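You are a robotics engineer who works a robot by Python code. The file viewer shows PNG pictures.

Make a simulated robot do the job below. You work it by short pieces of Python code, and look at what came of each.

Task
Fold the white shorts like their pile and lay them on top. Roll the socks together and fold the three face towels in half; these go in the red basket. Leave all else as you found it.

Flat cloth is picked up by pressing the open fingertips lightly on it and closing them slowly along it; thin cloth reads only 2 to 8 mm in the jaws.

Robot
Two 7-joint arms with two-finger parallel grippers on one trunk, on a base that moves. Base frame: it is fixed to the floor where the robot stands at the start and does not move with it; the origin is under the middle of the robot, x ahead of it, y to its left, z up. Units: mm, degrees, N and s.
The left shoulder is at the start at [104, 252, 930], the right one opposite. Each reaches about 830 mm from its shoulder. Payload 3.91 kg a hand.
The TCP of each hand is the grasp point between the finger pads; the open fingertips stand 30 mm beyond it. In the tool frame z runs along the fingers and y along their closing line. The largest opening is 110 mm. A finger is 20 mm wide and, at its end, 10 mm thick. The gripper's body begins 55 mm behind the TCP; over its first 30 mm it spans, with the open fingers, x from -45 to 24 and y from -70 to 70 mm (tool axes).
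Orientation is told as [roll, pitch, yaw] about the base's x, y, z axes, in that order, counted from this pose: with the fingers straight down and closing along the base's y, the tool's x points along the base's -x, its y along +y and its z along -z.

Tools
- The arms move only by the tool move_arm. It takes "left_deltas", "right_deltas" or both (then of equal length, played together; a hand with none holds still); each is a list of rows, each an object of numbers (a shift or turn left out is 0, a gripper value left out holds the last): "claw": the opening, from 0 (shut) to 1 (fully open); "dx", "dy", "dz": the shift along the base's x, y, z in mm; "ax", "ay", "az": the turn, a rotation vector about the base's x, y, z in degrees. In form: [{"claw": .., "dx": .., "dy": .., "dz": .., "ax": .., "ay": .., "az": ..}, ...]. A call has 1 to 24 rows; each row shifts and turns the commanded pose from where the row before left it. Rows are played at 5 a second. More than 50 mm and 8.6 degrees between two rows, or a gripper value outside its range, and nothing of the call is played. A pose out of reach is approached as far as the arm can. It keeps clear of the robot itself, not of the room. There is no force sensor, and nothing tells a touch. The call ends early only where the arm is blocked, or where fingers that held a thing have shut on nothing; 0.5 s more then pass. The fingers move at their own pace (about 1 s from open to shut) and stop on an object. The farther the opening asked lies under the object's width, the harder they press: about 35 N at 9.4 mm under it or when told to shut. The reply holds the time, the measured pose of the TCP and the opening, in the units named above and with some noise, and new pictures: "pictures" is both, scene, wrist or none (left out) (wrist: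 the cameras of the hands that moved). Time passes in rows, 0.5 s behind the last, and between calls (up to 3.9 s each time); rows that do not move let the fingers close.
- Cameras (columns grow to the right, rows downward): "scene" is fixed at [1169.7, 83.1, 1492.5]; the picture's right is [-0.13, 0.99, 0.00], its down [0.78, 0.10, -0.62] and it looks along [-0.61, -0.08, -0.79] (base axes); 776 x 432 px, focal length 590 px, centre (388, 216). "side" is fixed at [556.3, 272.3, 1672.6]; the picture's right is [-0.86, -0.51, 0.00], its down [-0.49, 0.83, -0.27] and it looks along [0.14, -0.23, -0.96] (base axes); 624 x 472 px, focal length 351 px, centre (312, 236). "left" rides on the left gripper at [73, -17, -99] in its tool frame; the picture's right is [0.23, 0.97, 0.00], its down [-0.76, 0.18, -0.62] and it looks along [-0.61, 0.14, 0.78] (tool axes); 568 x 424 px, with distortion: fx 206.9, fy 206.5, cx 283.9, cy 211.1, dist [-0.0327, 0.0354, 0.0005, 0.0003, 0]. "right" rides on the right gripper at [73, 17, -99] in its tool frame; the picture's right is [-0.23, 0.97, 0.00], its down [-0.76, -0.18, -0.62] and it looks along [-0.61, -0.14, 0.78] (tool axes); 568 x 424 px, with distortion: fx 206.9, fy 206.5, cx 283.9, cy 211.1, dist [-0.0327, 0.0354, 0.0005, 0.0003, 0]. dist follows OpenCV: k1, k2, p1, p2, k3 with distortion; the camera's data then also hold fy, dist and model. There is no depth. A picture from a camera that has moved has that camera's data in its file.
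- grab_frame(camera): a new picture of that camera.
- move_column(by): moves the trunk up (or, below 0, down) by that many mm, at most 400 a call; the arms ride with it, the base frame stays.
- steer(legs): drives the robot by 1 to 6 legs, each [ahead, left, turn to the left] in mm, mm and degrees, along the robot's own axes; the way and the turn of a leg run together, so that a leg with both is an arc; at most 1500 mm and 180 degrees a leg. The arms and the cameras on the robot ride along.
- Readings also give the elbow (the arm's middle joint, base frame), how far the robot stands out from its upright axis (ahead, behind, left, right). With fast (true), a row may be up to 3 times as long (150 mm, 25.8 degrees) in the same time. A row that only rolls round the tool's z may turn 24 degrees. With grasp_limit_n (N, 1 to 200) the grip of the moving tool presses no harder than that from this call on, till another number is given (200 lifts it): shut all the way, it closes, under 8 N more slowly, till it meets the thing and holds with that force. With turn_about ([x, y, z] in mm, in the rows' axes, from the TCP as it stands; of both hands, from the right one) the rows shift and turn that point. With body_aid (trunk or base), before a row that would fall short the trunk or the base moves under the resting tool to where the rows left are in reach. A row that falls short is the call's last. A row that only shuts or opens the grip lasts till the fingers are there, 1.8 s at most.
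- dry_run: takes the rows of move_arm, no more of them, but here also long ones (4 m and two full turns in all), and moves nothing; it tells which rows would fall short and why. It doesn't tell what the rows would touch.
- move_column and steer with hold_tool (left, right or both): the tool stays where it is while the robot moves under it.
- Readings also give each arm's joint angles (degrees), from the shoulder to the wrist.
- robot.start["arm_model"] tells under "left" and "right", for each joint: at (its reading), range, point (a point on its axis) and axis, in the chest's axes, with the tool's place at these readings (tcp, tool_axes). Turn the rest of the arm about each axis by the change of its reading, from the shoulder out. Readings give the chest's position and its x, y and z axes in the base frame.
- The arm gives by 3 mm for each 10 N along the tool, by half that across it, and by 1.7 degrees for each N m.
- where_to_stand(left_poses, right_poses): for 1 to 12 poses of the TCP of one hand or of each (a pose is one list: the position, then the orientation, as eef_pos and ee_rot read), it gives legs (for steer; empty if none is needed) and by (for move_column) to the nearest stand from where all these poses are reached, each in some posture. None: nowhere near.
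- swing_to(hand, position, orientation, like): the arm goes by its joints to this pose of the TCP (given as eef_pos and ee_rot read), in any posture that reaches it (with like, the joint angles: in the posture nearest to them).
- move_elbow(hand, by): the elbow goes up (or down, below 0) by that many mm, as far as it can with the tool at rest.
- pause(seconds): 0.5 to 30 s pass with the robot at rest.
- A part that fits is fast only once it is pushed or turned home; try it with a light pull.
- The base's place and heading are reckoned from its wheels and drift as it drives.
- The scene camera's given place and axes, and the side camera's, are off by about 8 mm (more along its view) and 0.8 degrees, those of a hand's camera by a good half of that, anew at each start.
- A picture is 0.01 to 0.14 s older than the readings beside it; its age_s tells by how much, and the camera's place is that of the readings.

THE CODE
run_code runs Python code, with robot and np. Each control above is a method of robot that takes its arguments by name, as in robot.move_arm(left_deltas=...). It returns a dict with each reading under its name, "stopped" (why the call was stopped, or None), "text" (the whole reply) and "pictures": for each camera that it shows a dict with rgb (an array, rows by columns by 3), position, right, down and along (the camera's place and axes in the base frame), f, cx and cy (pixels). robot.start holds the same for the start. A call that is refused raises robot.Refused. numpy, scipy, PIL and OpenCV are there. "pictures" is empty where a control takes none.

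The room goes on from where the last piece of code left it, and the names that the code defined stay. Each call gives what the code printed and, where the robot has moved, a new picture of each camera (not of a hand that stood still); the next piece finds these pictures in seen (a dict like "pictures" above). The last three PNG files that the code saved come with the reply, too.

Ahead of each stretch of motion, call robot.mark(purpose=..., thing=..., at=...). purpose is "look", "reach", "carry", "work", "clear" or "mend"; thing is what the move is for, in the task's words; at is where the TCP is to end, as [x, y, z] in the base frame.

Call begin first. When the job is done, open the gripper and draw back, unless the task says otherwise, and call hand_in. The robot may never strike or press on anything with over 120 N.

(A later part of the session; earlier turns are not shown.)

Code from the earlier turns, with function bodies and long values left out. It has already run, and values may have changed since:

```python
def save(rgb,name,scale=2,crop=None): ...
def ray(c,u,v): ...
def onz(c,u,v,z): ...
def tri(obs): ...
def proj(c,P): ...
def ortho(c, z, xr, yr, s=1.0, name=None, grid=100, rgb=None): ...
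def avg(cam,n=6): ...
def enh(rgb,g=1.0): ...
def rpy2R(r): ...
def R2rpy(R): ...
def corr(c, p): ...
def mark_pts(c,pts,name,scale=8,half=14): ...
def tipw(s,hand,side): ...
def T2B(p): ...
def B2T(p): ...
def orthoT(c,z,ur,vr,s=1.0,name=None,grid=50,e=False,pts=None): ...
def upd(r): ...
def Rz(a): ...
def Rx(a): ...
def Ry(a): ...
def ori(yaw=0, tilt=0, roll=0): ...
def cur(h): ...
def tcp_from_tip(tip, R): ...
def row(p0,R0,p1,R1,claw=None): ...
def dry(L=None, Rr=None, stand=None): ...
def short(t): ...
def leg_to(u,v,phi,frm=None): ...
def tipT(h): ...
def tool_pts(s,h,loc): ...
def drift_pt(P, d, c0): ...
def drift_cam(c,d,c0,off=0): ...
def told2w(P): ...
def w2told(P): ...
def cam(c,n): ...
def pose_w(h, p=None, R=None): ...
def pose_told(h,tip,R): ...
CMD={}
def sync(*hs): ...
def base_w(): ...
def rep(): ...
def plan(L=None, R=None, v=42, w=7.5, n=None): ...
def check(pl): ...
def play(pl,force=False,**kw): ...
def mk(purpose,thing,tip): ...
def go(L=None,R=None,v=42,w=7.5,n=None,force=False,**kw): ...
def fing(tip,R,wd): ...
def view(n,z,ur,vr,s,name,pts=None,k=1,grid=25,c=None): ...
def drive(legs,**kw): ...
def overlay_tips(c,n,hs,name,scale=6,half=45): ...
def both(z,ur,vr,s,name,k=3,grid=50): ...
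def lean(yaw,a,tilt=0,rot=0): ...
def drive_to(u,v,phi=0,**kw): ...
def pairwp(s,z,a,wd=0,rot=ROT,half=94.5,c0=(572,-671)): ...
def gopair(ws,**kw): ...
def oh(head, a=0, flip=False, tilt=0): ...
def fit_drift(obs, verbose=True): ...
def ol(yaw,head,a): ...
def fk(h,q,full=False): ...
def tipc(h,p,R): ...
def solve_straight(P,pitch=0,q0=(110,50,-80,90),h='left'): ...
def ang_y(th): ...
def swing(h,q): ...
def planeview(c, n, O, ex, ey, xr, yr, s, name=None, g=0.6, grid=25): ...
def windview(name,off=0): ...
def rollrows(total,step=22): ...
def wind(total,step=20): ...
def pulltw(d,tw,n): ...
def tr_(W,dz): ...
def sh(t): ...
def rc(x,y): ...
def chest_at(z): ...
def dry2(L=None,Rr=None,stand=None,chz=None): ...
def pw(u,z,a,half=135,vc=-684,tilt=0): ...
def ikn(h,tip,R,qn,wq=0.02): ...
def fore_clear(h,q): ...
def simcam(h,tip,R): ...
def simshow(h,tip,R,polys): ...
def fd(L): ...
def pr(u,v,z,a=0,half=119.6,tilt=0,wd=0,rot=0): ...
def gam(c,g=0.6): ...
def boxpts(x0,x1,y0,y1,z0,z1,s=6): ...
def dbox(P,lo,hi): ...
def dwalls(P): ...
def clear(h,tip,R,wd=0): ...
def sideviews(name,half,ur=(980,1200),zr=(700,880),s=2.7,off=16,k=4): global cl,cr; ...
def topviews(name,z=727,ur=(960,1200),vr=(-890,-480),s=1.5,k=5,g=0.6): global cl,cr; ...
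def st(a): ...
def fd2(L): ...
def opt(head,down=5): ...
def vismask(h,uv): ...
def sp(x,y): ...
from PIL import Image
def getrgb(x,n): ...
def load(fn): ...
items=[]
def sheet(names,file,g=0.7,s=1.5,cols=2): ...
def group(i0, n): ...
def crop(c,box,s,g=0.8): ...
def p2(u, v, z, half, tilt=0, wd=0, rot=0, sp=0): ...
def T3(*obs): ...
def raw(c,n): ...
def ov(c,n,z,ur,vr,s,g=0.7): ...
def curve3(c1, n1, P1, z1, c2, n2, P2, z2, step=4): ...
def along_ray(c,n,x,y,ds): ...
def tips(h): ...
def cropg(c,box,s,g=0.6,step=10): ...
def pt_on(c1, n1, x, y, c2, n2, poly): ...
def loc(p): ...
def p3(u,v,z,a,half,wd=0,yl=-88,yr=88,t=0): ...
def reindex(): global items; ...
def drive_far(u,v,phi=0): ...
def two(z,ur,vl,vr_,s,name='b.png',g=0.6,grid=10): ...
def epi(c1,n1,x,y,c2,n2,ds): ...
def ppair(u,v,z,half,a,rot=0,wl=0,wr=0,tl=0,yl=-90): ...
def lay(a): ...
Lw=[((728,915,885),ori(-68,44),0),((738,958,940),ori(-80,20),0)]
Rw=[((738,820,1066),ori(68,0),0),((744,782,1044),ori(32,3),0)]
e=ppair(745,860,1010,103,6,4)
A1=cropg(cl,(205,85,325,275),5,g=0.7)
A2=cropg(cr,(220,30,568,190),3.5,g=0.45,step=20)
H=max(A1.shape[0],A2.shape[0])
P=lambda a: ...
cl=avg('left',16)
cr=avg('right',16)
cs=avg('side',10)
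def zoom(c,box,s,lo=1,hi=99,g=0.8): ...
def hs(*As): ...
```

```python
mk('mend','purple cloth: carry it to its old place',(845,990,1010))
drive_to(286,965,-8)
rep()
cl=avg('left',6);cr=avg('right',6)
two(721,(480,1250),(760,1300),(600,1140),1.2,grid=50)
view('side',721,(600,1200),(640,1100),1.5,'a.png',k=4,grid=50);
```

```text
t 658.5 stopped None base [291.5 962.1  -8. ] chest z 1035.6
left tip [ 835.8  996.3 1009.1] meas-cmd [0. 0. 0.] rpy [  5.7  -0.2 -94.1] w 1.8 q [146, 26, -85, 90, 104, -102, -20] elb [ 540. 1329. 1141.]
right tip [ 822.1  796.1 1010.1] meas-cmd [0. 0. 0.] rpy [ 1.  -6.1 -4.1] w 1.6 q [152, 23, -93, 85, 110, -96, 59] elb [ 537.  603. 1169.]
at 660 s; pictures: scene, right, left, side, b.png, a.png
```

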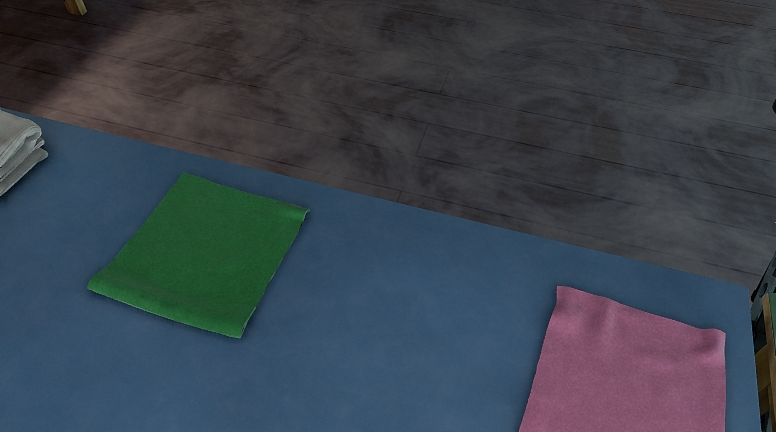

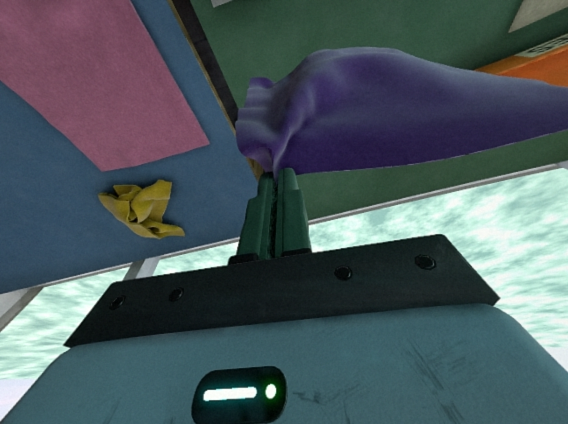

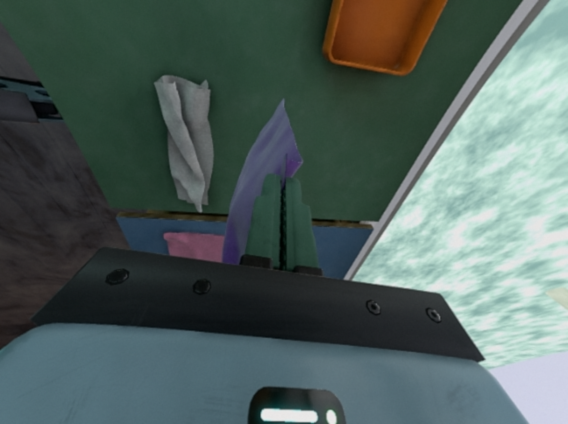

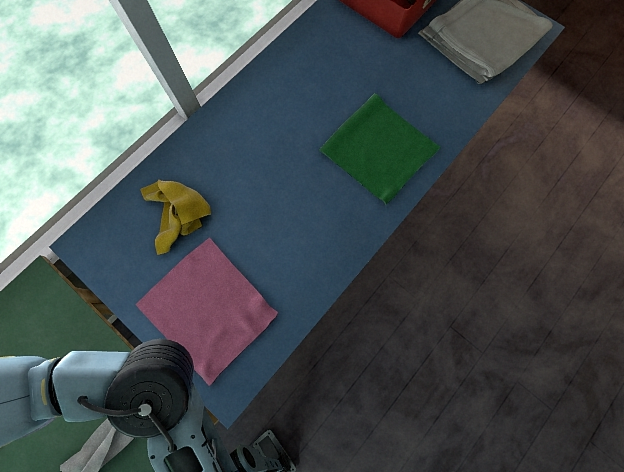

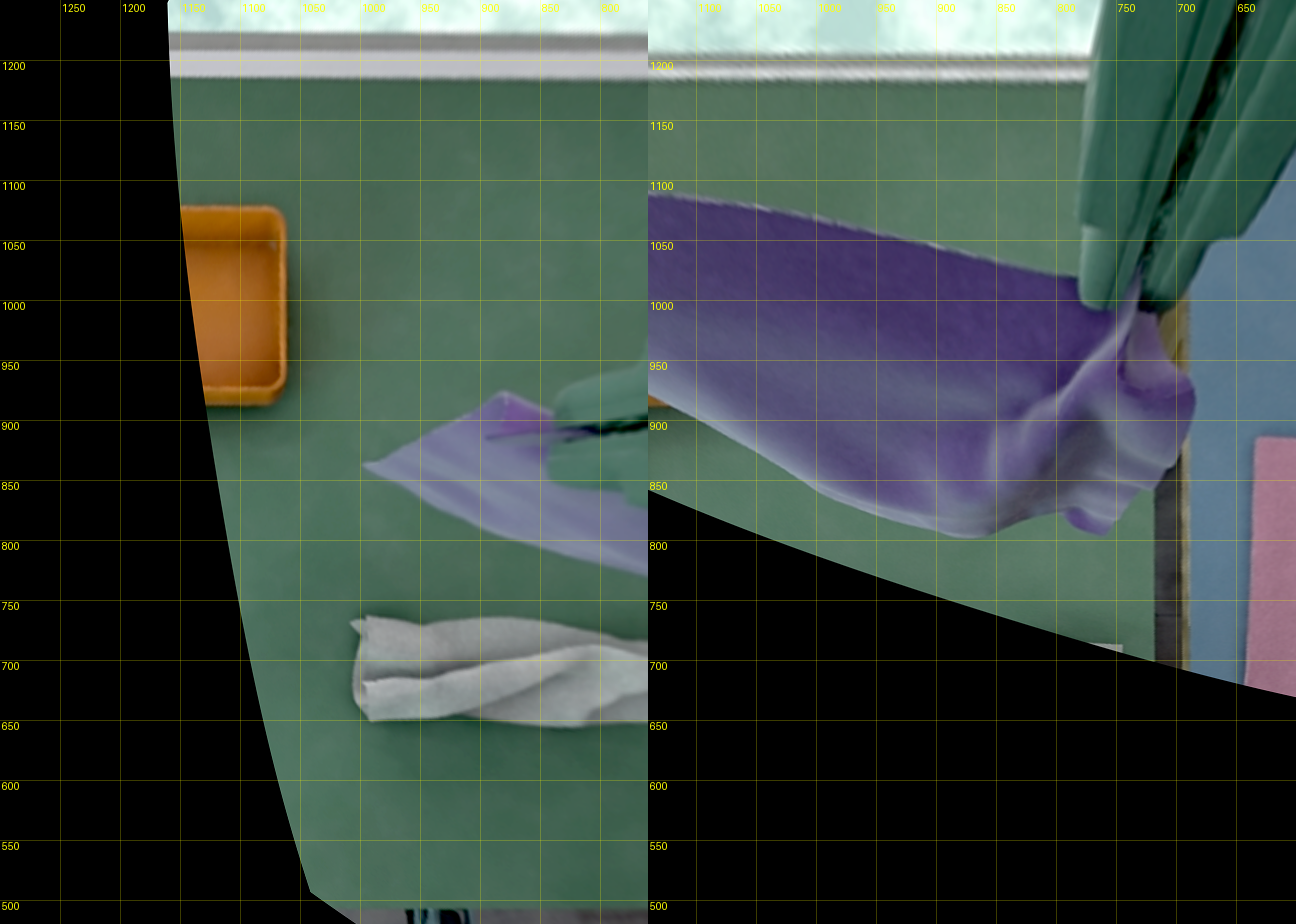

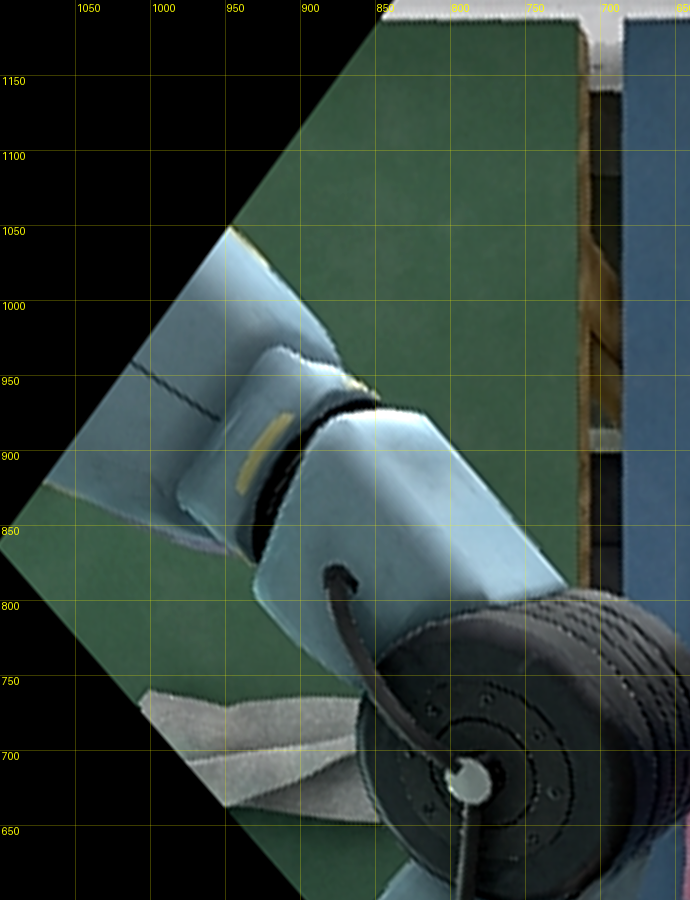

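```python
def lp(u,z,a,rot=-3,half=99.5,v=900,dzl=0):
    l,r=ppair(u,v,z,half,a,rot);return (l[0]+[0,0,dzl],l[1],0),r
ws=[lp(792,962,4),lp(828,925,9),lp(890,866,17),lp(955,803,25),lp(1008,754,31,dzl=3),lp(1040,725,34,dzl=7)]
print(check(plan([w[0] for w in ws],[w[1] for w in ws],30,7.5,None)))
mk('mend','purple cloth: lay it flat at its old place',ws[-1][0][0])
print(gopair(ws,v=[28,28,30,30,26,16]))
rep()
cl=avg('left',6);cr=avg('right',6)
two(722,(740,1120),(820,1100),(680,1060),1.8,grid=50)
view('side',721,(600,1200),(640,1100),1.5,'a.png',k=4,grid=50);
```

```text
(16, 'every row is in reach')
True
t 664.2 stopped None base [291.6 962.3  -8. ] chest z 1035.7
left tip [1044.6  998.8  732.9] meas-cmd [-0.6 -0.5  0.9] rpy [ 34.1   0.3 -93.2] w 1.8 q [119, 20, -102, 69, 58, -59, -22] elb [ 571. 1297.  989.]
right tip [1033.9  802.3  726.7] meas-cmd [-0.9  1.6  1.7] rpy [  0.5 -33.8  -3.5] w 1.6 q [122, 8, -108, 56, 70, -51, 57] elb [ 586.  691. 1001.]
at 664 s; pictures: scene, right, left, side, b.png, a.png
```

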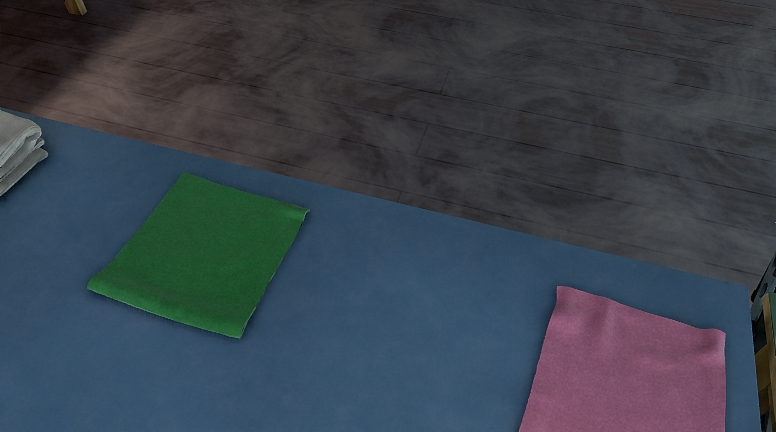

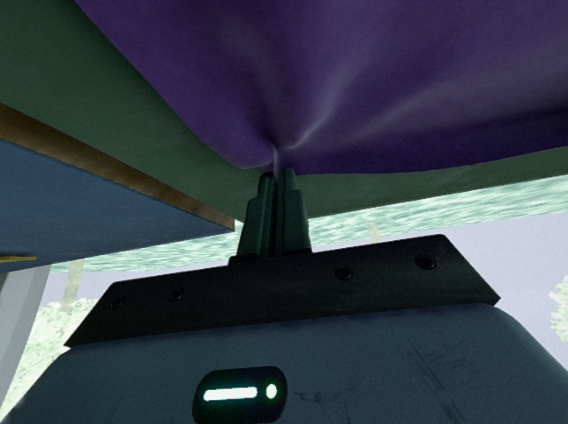

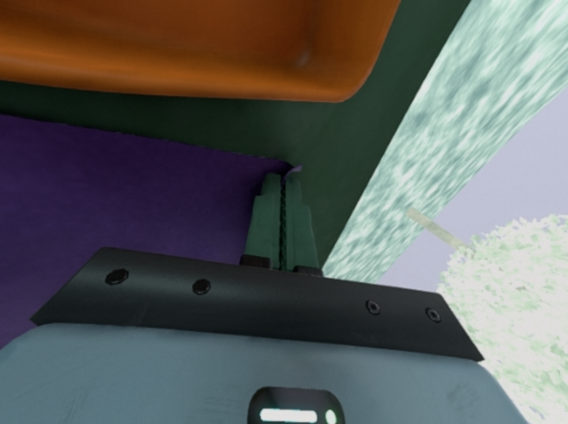

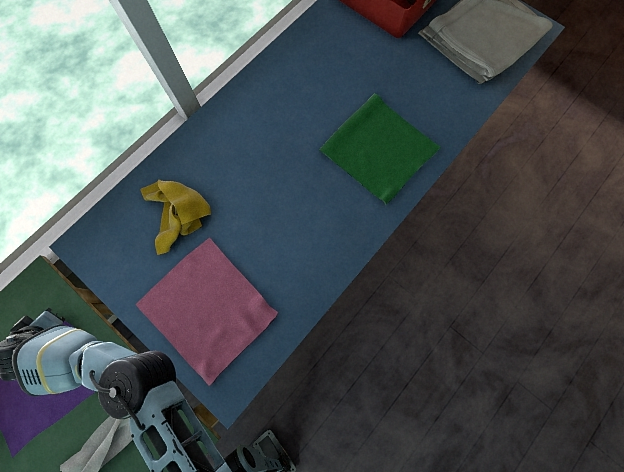

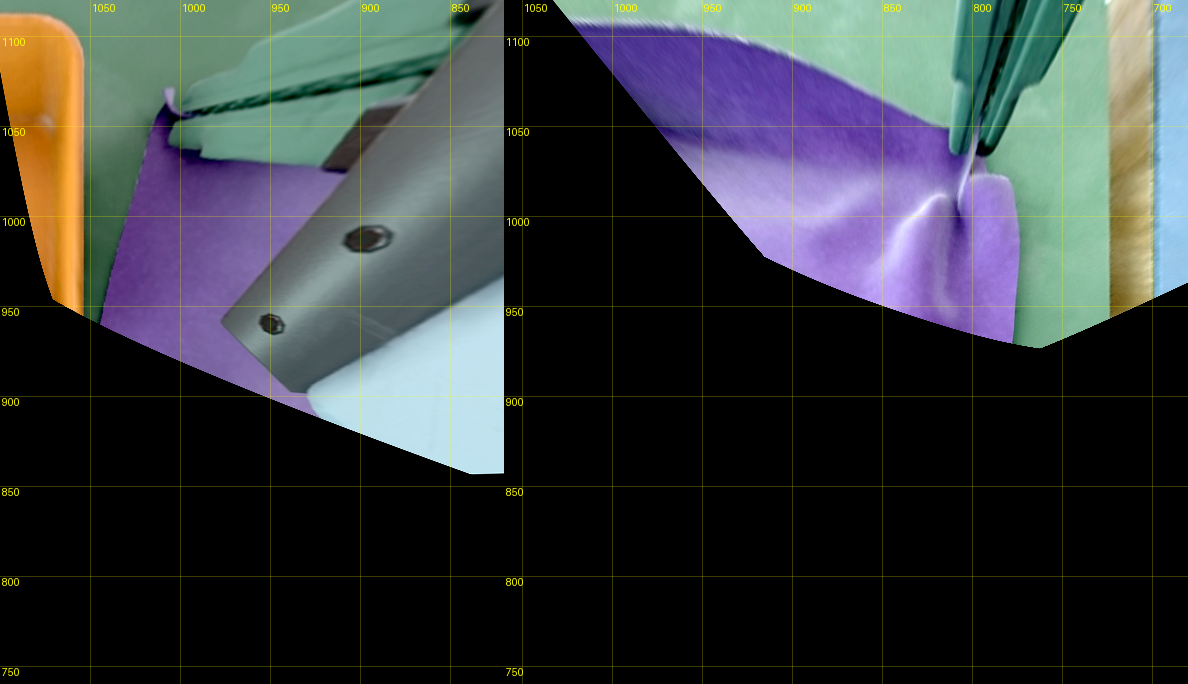

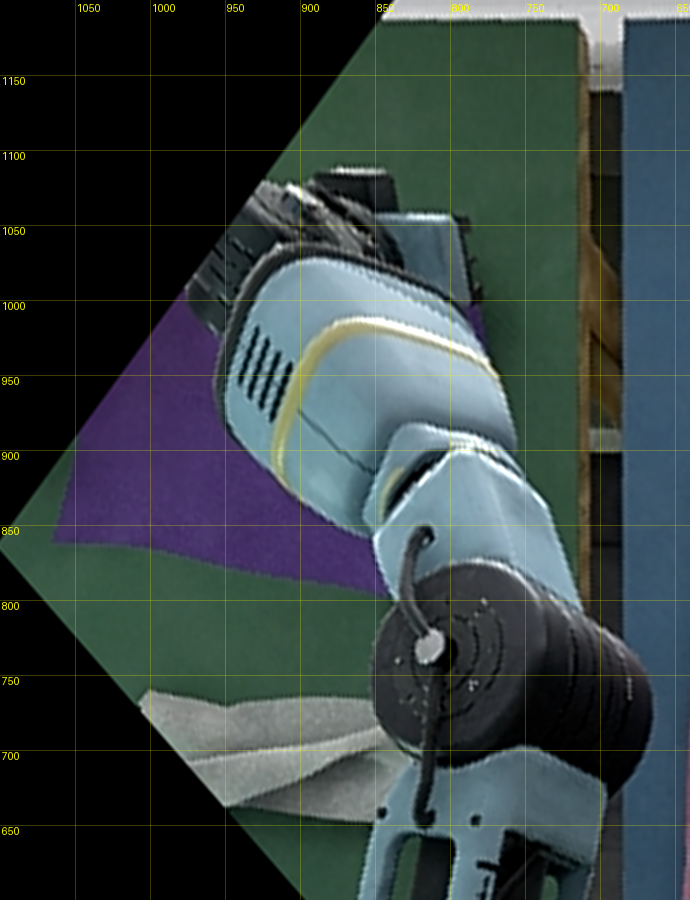

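```python
RL=pose_w('left',*CMD['left'])[1];RR=pose_w('right',*CMD['right'])[1]
Lw=[((1045,988,733),RL,0),((1052,988,735),RL,16),((1075,990,738),lean(-90,32,0,-3),20),((1070,990,790),lean(-90,27,0,-3),30),((980,1000,900),lean(-80,12,0,-3),40)]
Rw=[((1046,791,726),RR,0),((1046,781,726),RR,26),((1050,768,730),RR,46),((1045,765,790),ori(-3,28),46),((950,770,900),ori(-3,8),42)]
mk('mend','purple cloth: let go and draw back',(980,1000,900))
print(go(L=Lw,R=Rw,v=[12,10,12,30,42],n=[2,2,2,2,3]))
rep()
cl=avg('left',6);cr=avg('right',6)
two(722,(620,1120),(700,1120),(700,1120),1.6,grid=50)
```

```text
True
t 667.7 stopped None base [291.6 962.3  -8. ] chest z 1035.1
left tip [ 979.6 1000.1  901. ] meas-cmd [-0.4  0.1  1. ] rpy [ 11.8  -2.1 -83.4] w 40.8 q [134, 19, -91, 66, 88, -89, -28] elb [ 570. 1293. 1078.]
right tip [949.7 769.2 900.8] meas-cmd [-0.3 -0.8  0.8] rpy [-0.  -8.  -2.9] w 42.8 q [138, 12, -97, 56, 98, -88, 38] elb [ 577.  665. 1096.]
at 668 s; pictures: scene, right, left, side, b.png
```

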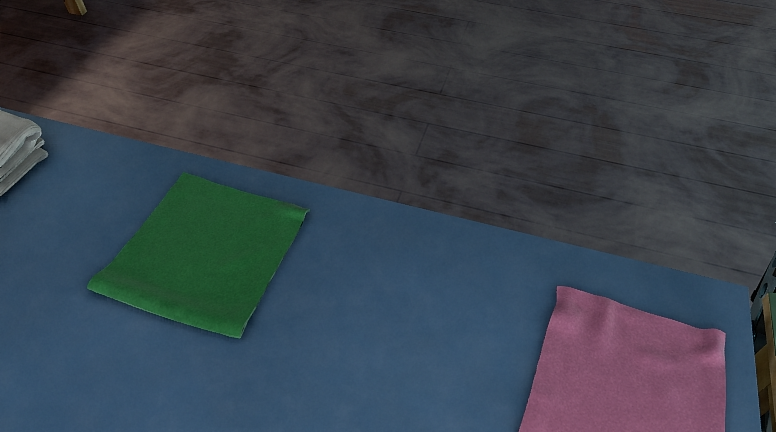

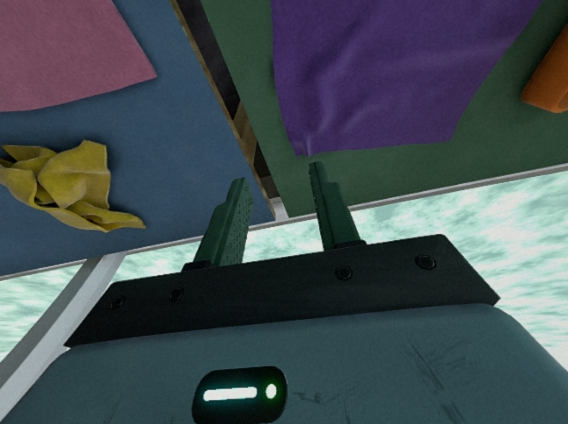

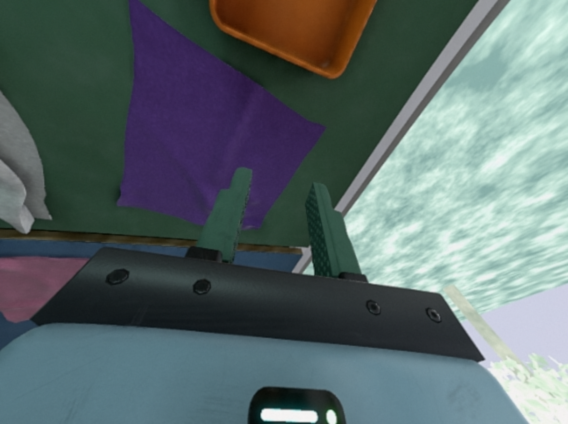

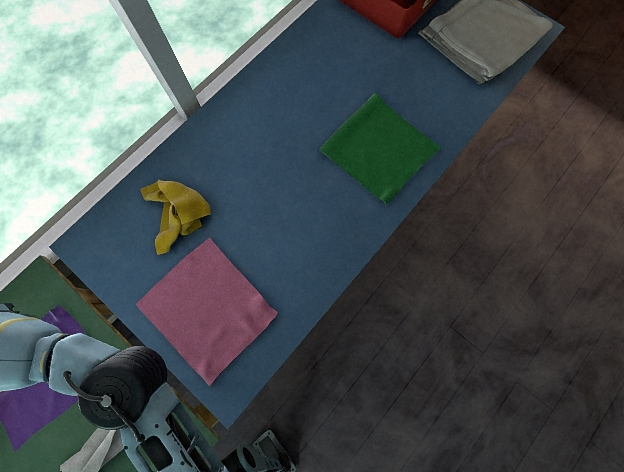

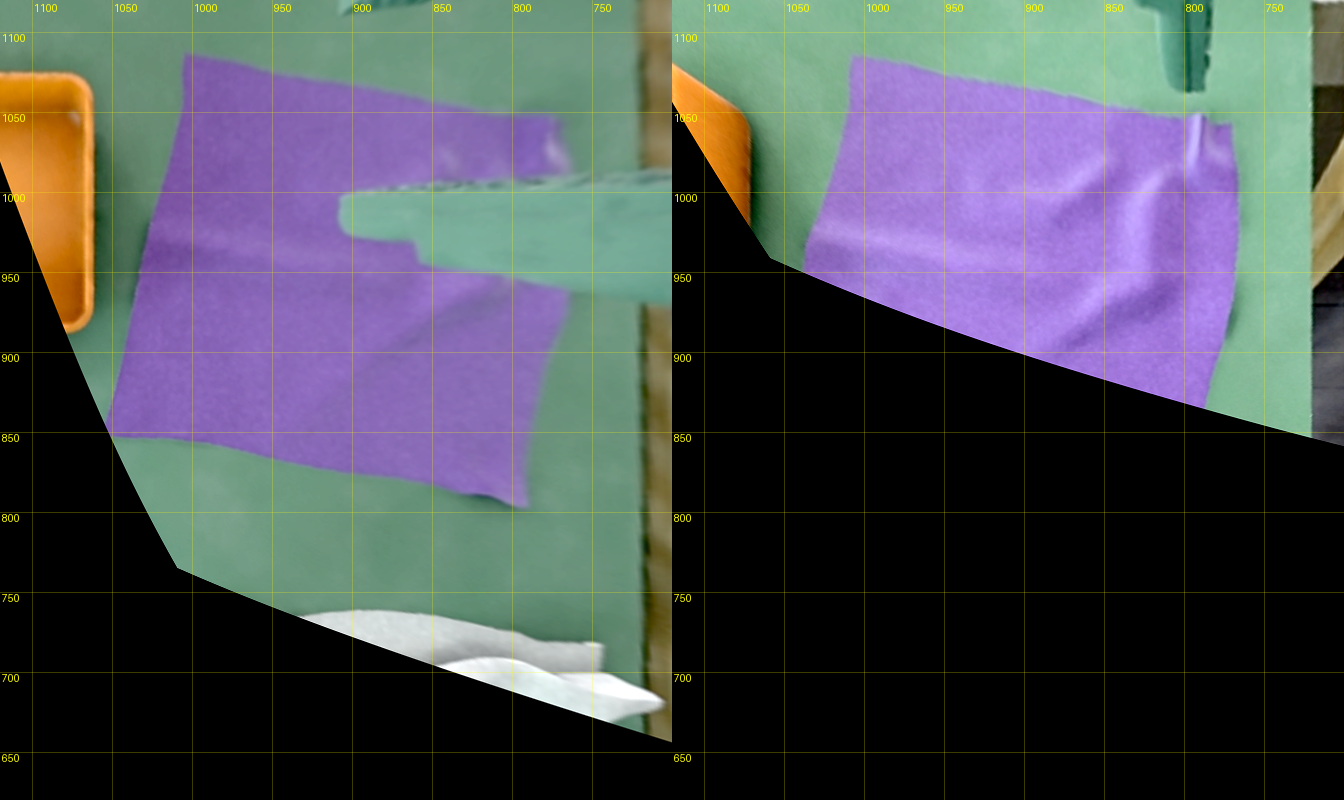

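```python
mk('mend','white cloth: get to it',(850,1020,900))
drive_to(175,890,0)
rep()
cl=avg('left',8);cr=avg('right',8)
two(724,(600,900),(720,1060),(700,1040),2,grid=25)
view('side',724,(560,900),(690,1050),2.5,'a.png',k=8,grid=25);
```

```text
t 669.5 stopped None base [171.5 891.3   0.1] chest z 1035.1
left tip [ 849.7 1019.4  900.8] meas-cmd [0. 0. 0.] rpy [ 11.8  -2.1 -75.6] w 40.8 q [134, 19, -91, 66, 88, -89, -28] elb [ 413. 1255. 1077.]
right tip [851.7 786.8 900.5] meas-cmd [0. 0. 0.] rpy [ 0.  -8.   4.8] w 42.8 q [138, 12, -97, 56, 98, -88, 38] elb [ 505.  633. 1096.]
at 669 s; pictures: scene, right, left, side, b.png, a.png
```

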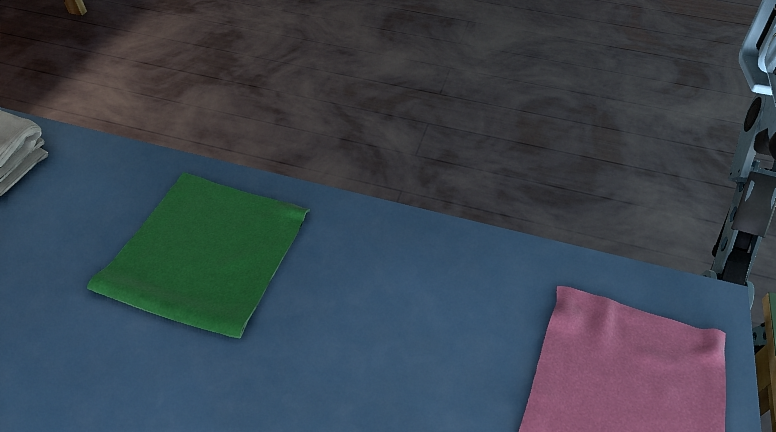

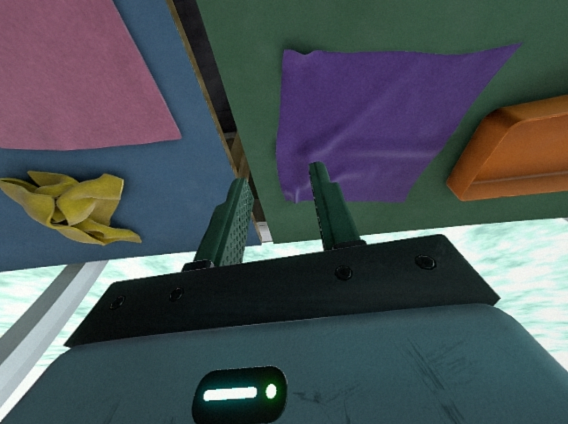

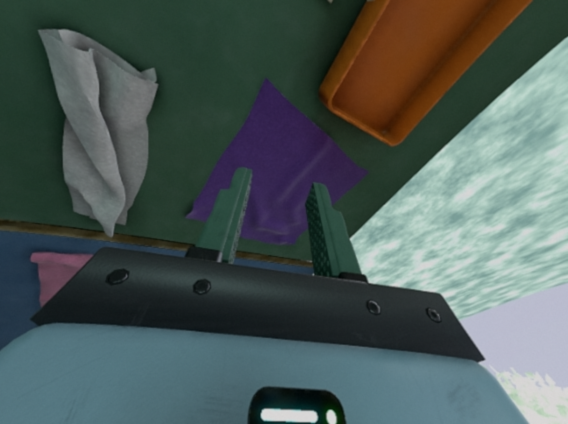

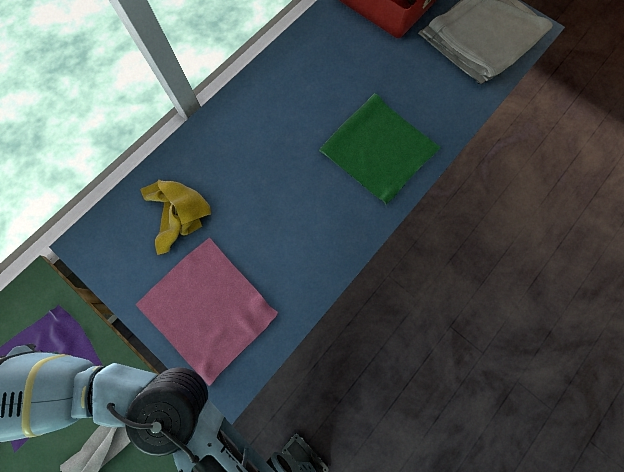

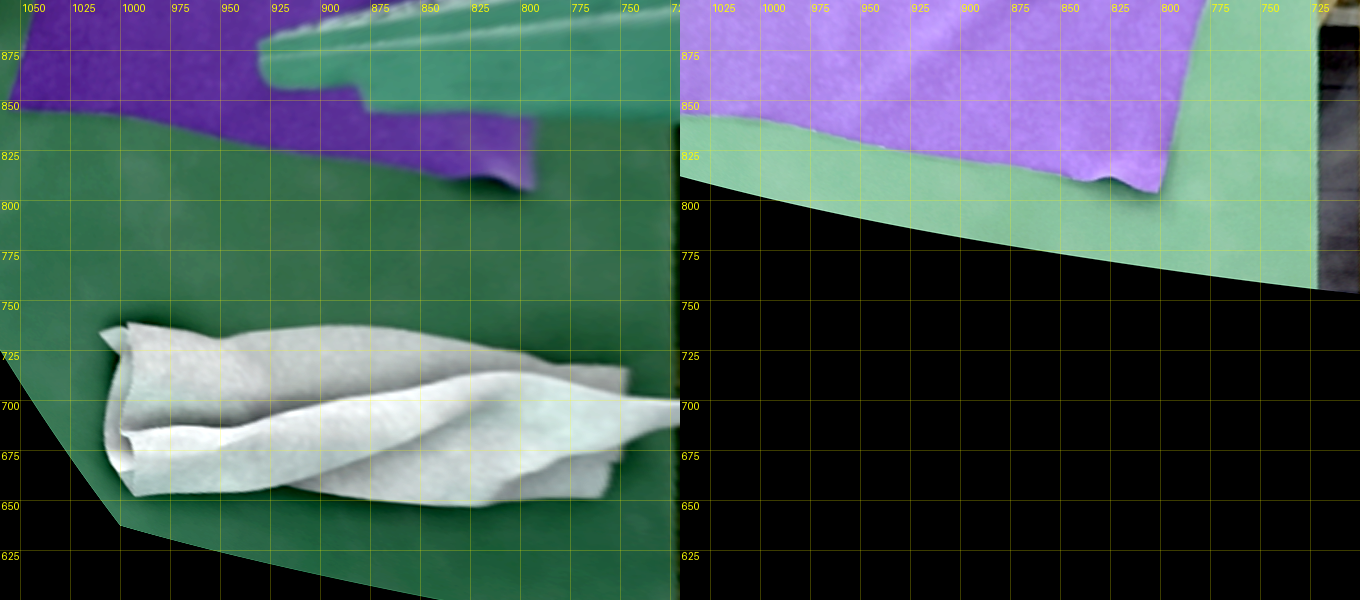

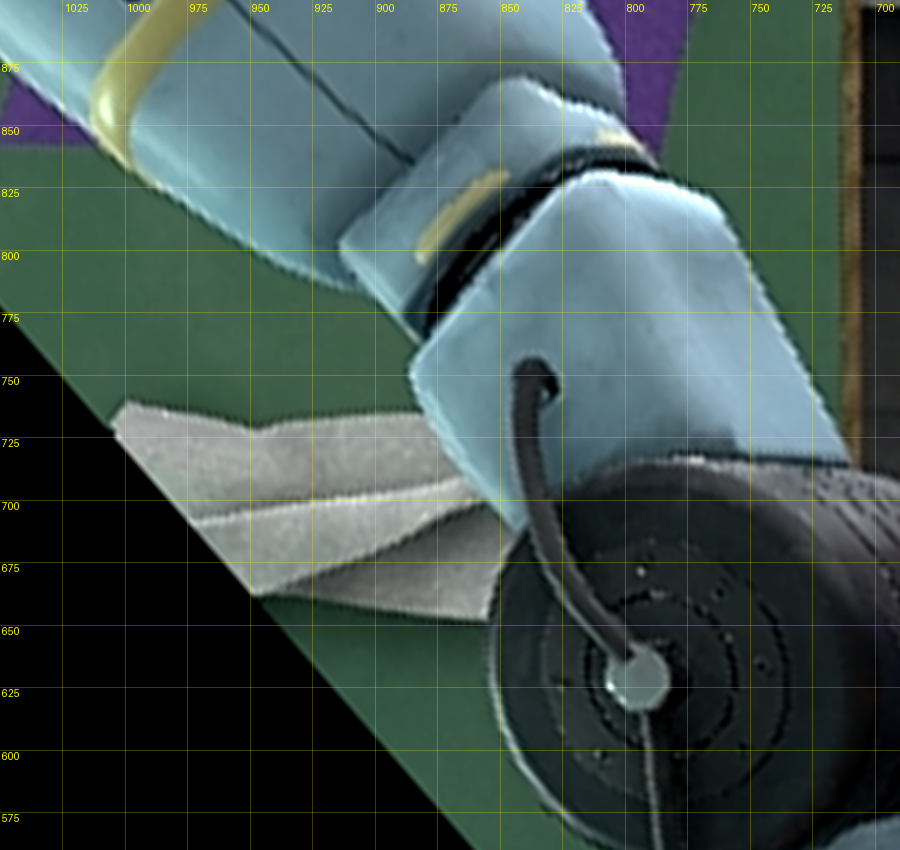

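```python
Lw=[((728,1035,815),ori(-80,10),40)]
Rw=[((706,735,815),ori(70,10),40)]
mk('mend','white cloth: reach its corners',(706,760,725))
print(go(L=Lw,R=Rw))
rep()
cl=avg('left',10);cr=avg('right',10)
two(724,(620,770),(890,1040),(720,870),4.5,grid=25,g=0.9)
hs(zoom(cl,(170,40,370,200),4.5),zoom(cr,(190,40,390,200),4.5)).save('w.png')
```

```text
True
t 671.8 stopped None base [171.2 891.    0.1] chest z 1035.2
left tip [ 727.7 1035.2  814.1] meas-cmd [-0.3  0.2 -0.9] rpy [ -0.2 -10.2 -79.9] w 40.8 q [124, 38, -88, 97, 94, -82, -21] elb [ 361. 1348. 1022.]
right tip [705.4 734.9 814.6] meas-cmd [-0.6 -0.1 -0.4] rpy [ -0.3 -10.1  70.1] w 39.6 q [130, 42, -95, 104, 95, -78, -8] elb [ 472.  471. 1046.]
at 672 s; pictures: scene, right, left, side, b.png, w.png
```

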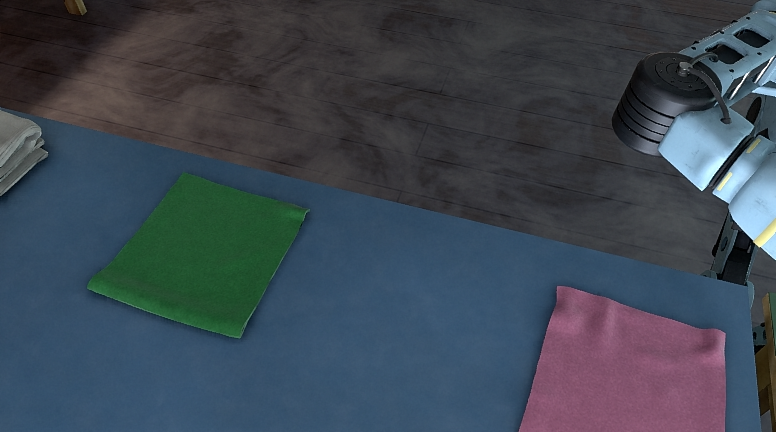

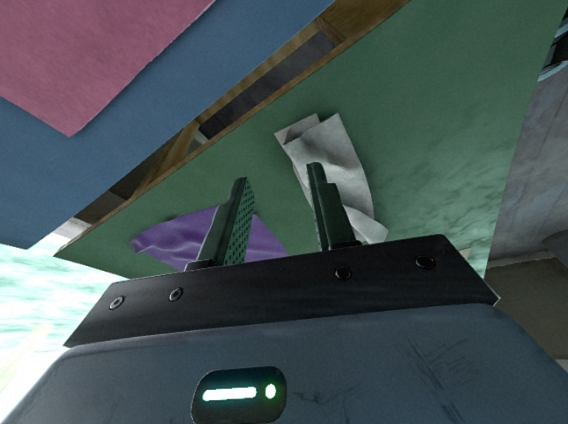

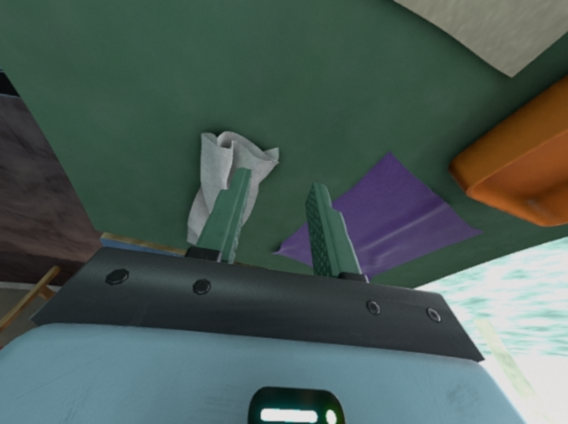

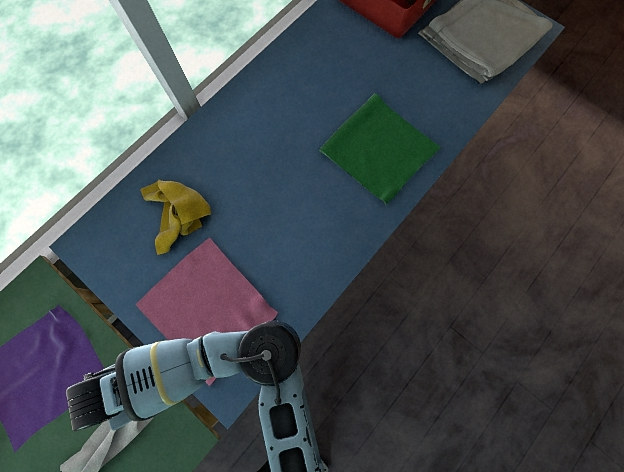

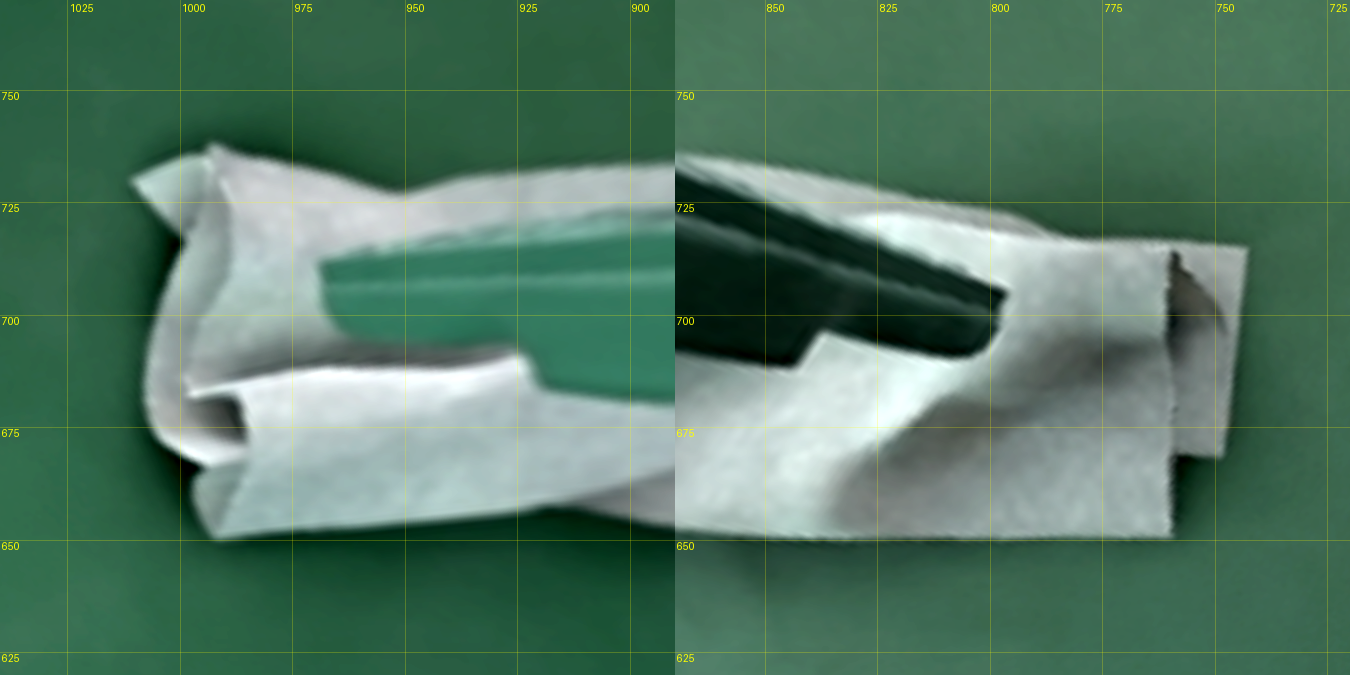

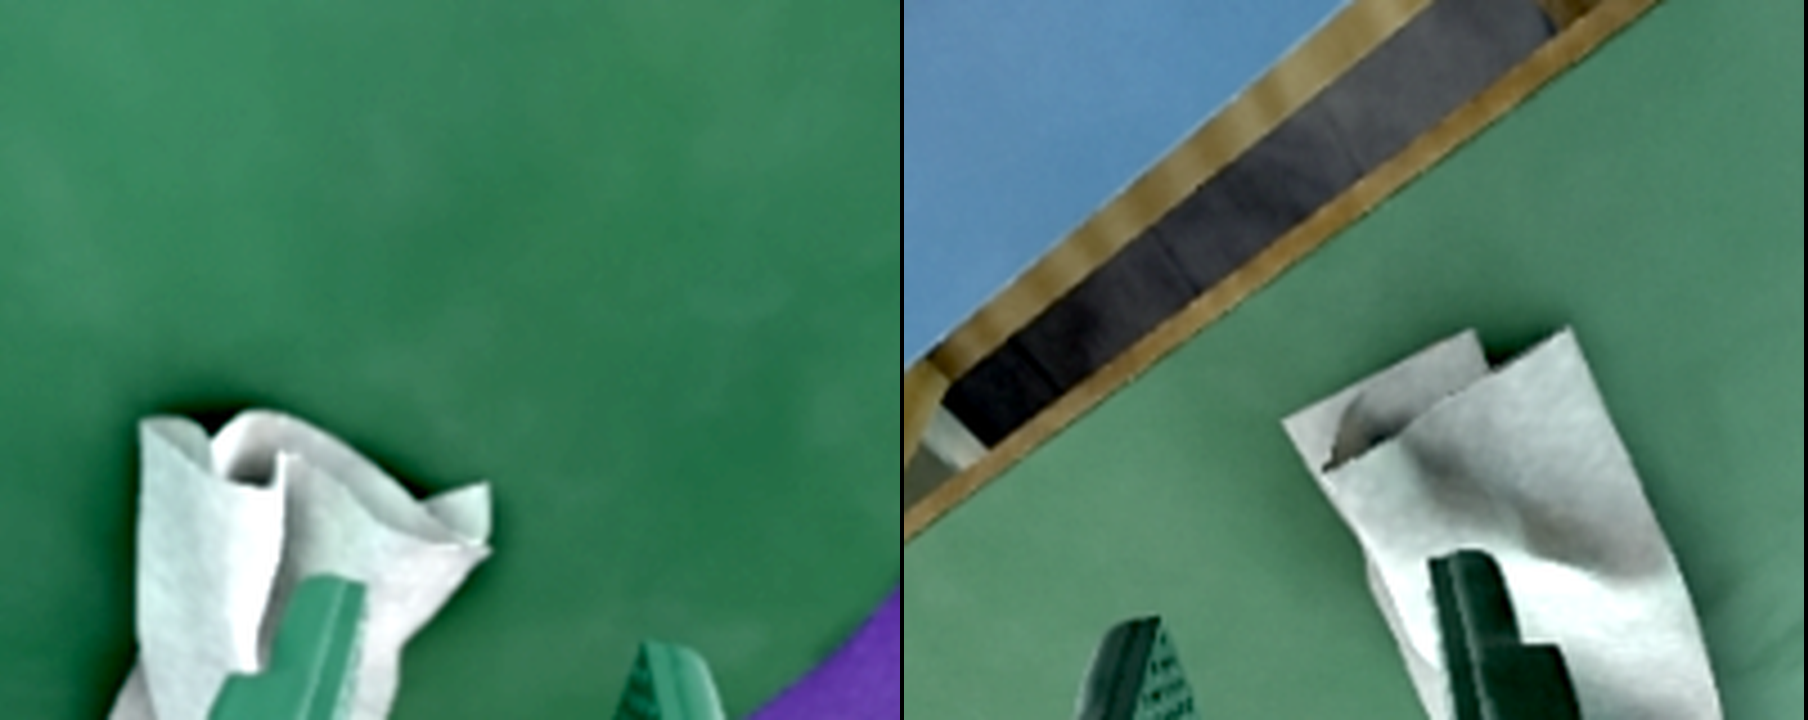

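```python
reindex()
last=None
for i,m,j in items[-330:]:
    key=(m,tuple(np.round(np.array(j['position'])/4)))
    if m=='left':
        if key!=last: print(i,m,B2T(cam(dict(j,rgb=None),m)['position']).round())
        last=key
```

```text
2133 left [ 672. 1045. 1107.]
2147 left [ 694. 1075.  978.]
2158 left [ 695. 1075.  939.]
2167 left [ 677. 1075.  898.]
2178 left [ 635. 1066.  953.]
2206 left [698. 992. 894.]
2229 left [ 710. 1136.  885.]
2268 left [ 736. 1187.  872.]
2296 left [ 731. 1112.  890.]
2340 left [ 608. 1011.  886.]
2363 left [633. 972. 874.]
2409 left [ 706. 1038. 1130.]
2465 left [ 816. 1076. 1130.]
2485 left [ 970. 1081.  827.]
2504 left [ 932. 1077. 1015.]
2518 left [ 792. 1089. 1015.]
2545 left [ 697. 1130.  923.]
at 672 s; pictures: none, as the robot has not moved
```

```python
cA=group(2518,'left');cB=cl;cC=group(2229,'left');cD=group(2206,'left');cE=group(2167,'left')
def around(c,n,P,r,s,g=1.0,step=5):
    x,y=proj(cam(c,n),T2B(np.array(P,float)));x,y=int(x),int(y)
    return cropg(c,(max(0,x-r),max(0,y-r),min(568,x+r),min(424,y+r)),s,g=g,step=step)
hs(around(cA,'left',(715,998,728),35,11),around(cB,'left',(715,998,728),35,11)).save('w.png')
hs(around(cE,'left',(715,998,728),35,11),around(cD,'left',(715,998,728),35,11)).save('a.png')
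```

```text
at 672 s; pictures: w.png, a.png
```

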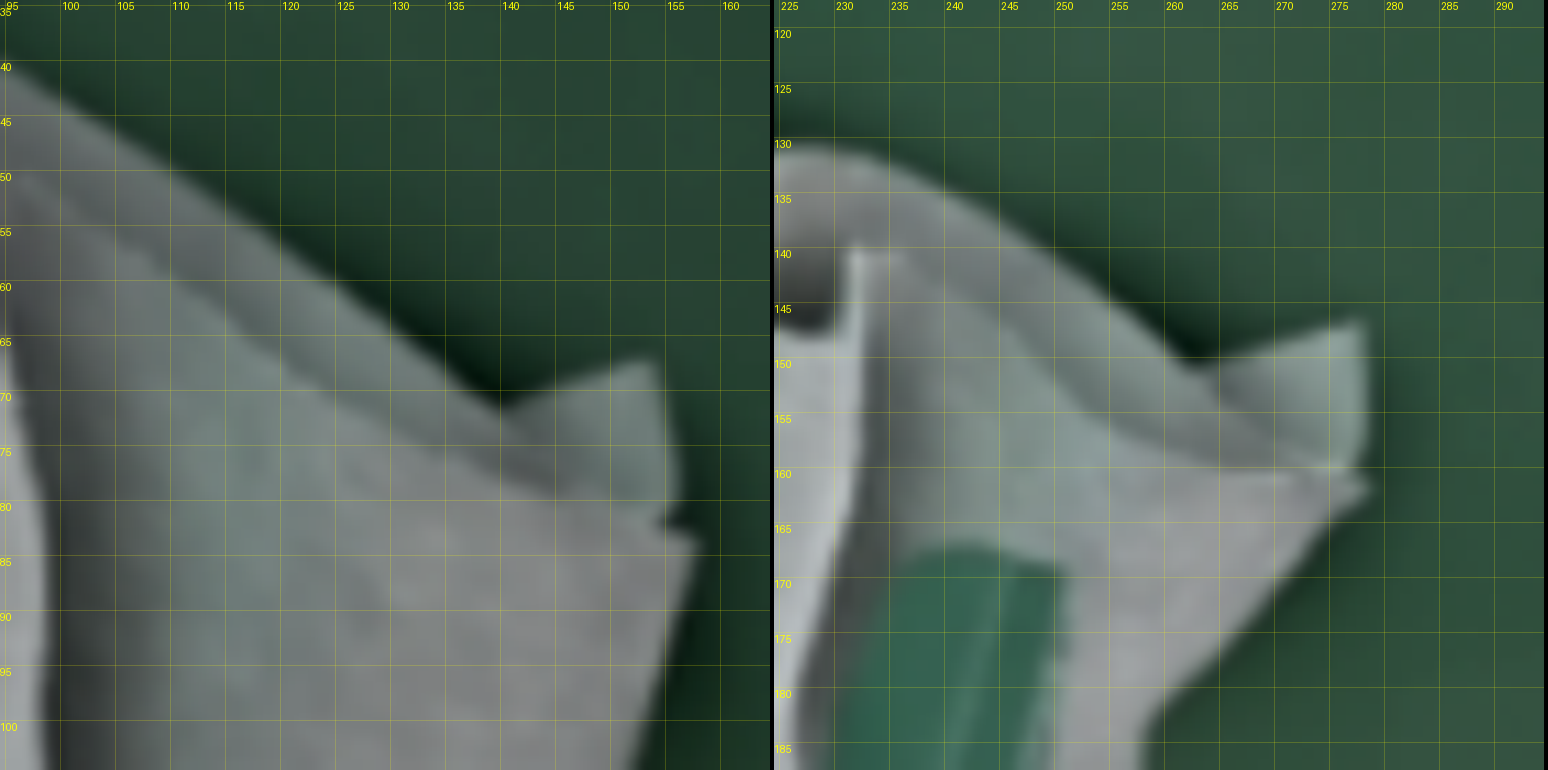

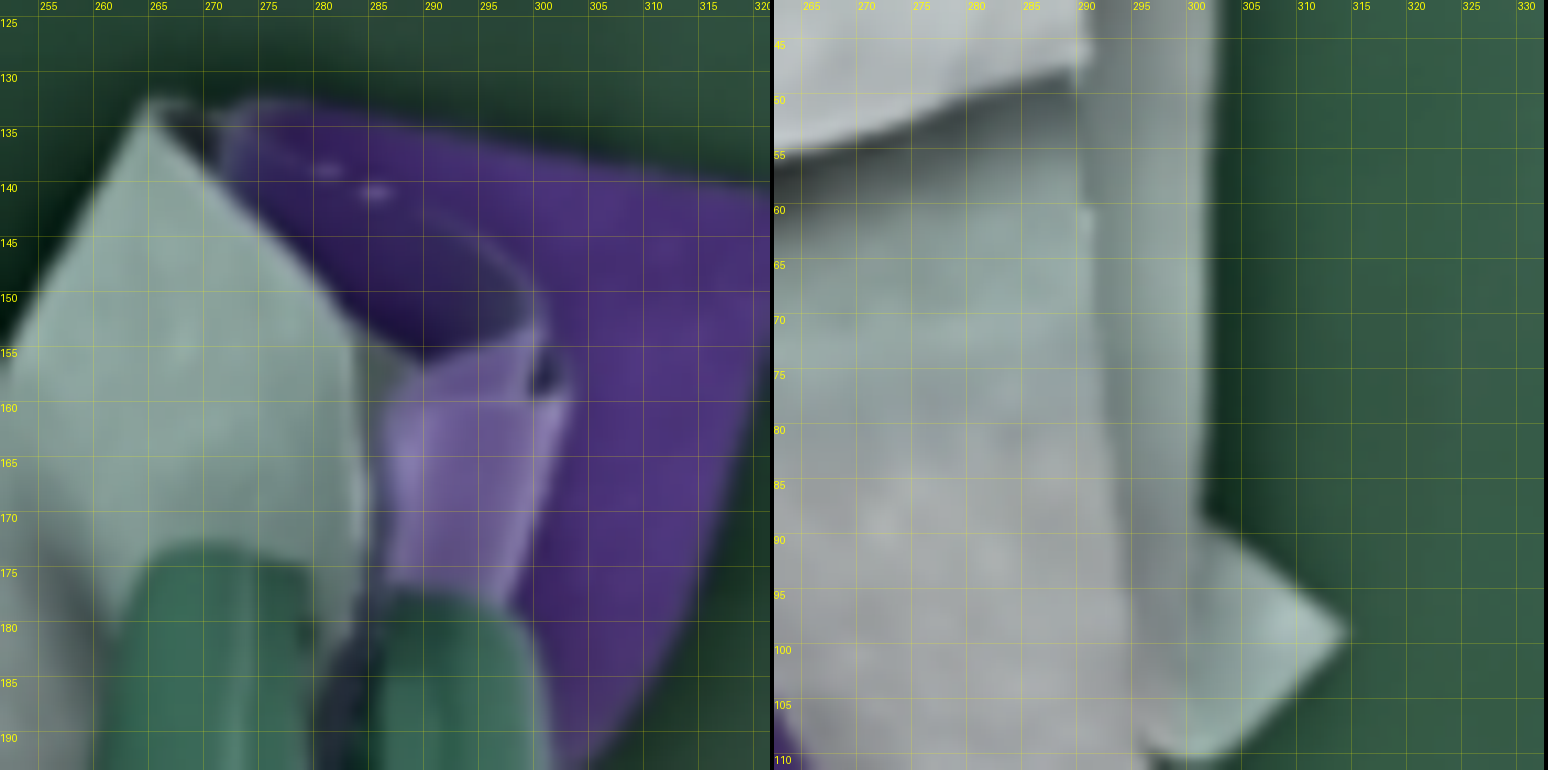

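```python
print('W2L',T3((cA,'left',154,67),(cB,'left',278,146.5)))
print('W1L',T3((cA,'left',158.5,83.5),(cB,'left',279,162)))
print('notch',T3((cA,'left',140,71.5),(cB,'left',263,151.5)))
e1=[(95,49),(107,57.5),(118,66),(126,71.5),(138,77),(146,79.5),(158.5,83.5)]
for p in[(237,141),(245,147),(252,154),(260,158.5),(270,160.5)]: print('W1 edge',p,pt_on(cB,'left',*p,cA,'left',e1))
e2=[(95,40),(110,49.5),(125,60),(140,71.5),(147,79)]
for p in[(240,134),(248,139.5),(256,145.5),(262,150.5)]: print('W2 edge',p,pt_on(cB,'left',*p,cA,'left',e2))
e3=[(158.5,83.5),(155,94),(151.5,105),(147,117)]
for p in[(274,166),(268,173),(262,179)]: print('W1 hem',p,pt_on(cB,'left',*p,cA,'left',e3))
for n,c in(('A',cA),('B',cB)): print(n,B2T(cam(c,'left')['position']).round())
print(T3((cD,'left',315,99),(cB,'left',278,146.5)))
```

```text
W2L (array([ 731.8, 1008.3,  717.1]), array([1.1, 1.1]))
W1L (array([738.9, 996.5, 726.8]), array([1.6, 1.6]))
notch (array([719.1, 997. , 718.6]), array([2.2, 2.2]))
W1 edge (237, 141) (array([ 688., 1001.,  727.]), np.float64(0.6))
W1 edge (245, 147) (array([ 697., 1001.,  732.]), np.float64(0.0))
W1 edge (252, 154) (array([ 706., 1002.,  740.]), np.float64(0.0))
W1 edge (260, 158.5) (array([716., 999., 739.]), np.float64(0.1))
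W1 edge (270, 160.5) (array([727., 998., 734.]), np.float64(0.1))
W2 edge (240, 134) (array([ 688., 1008.,  723.]), np.float64(0.1))
W2 edge (248, 139.5) (array([ 698., 1008.,  728.]), np.float64(0.0))
W2 edge (256, 145.5) (array([ 707., 1007.,  732.]), np.float64(0.1))
W2 edge (262, 150.5) (array([ 715., 1007.,  736.]), np.float64(0.0))
W1 hem (274, 166) (array([736., 982., 719.]), np.float64(0.0))
W1 hem (268, 173) (array([734., 967., 717.]), np.float64(0.1))
W1 hem (262, 179) (array([730., 952., 714.]), np.float64(0.0))
A [ 792. 1089. 1015.]
B [ 697. 1130.  923.]
(array([ 731.5, 1008.4,  719.1]), array([0.7, 0.7]))
at 672 s; pictures: none, as the robot has not moved
```

```python
Rg=ori(-94,0);pg=np.array([721.5,1011.0,721.0])
mk('mend','white cloth: pinch its corner',pg)
go(L=[(pg+[0,2,28],Rg,47),(pg,Rg,47),(pg,Rg,0),(pg,Rg,0)],v=[36,14,10,10],n=[2,2,7,1])
rep()
cl=avg('left',6)
hs(zoom(cl,(200,100,360,220),6)).save('w.png')
```

```text
t 680.8 stopped None base [171.2 891.    0.1] chest z 1034.9
left tip [ 721.4 1010.9  721.5] meas-cmd [-0.1 -0.1  0.5] rpy [ -0.3  -0.1 -94. ] w 1.6 q [118, 28, -96, 91, 85, -81, -30] elb [ 393. 1301.  989.]
right tip [705.5 734.8 814.8] meas-cmd [-0.5 -0.2 -0.2] rpy [ -0.3 -10.1  69.9] w 39.6 q [130, 41, -95, 104, 95, -78, -8] elb [ 472.  471. 1046.]
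at 681 s; pictures: scene, left, side, w.png
```

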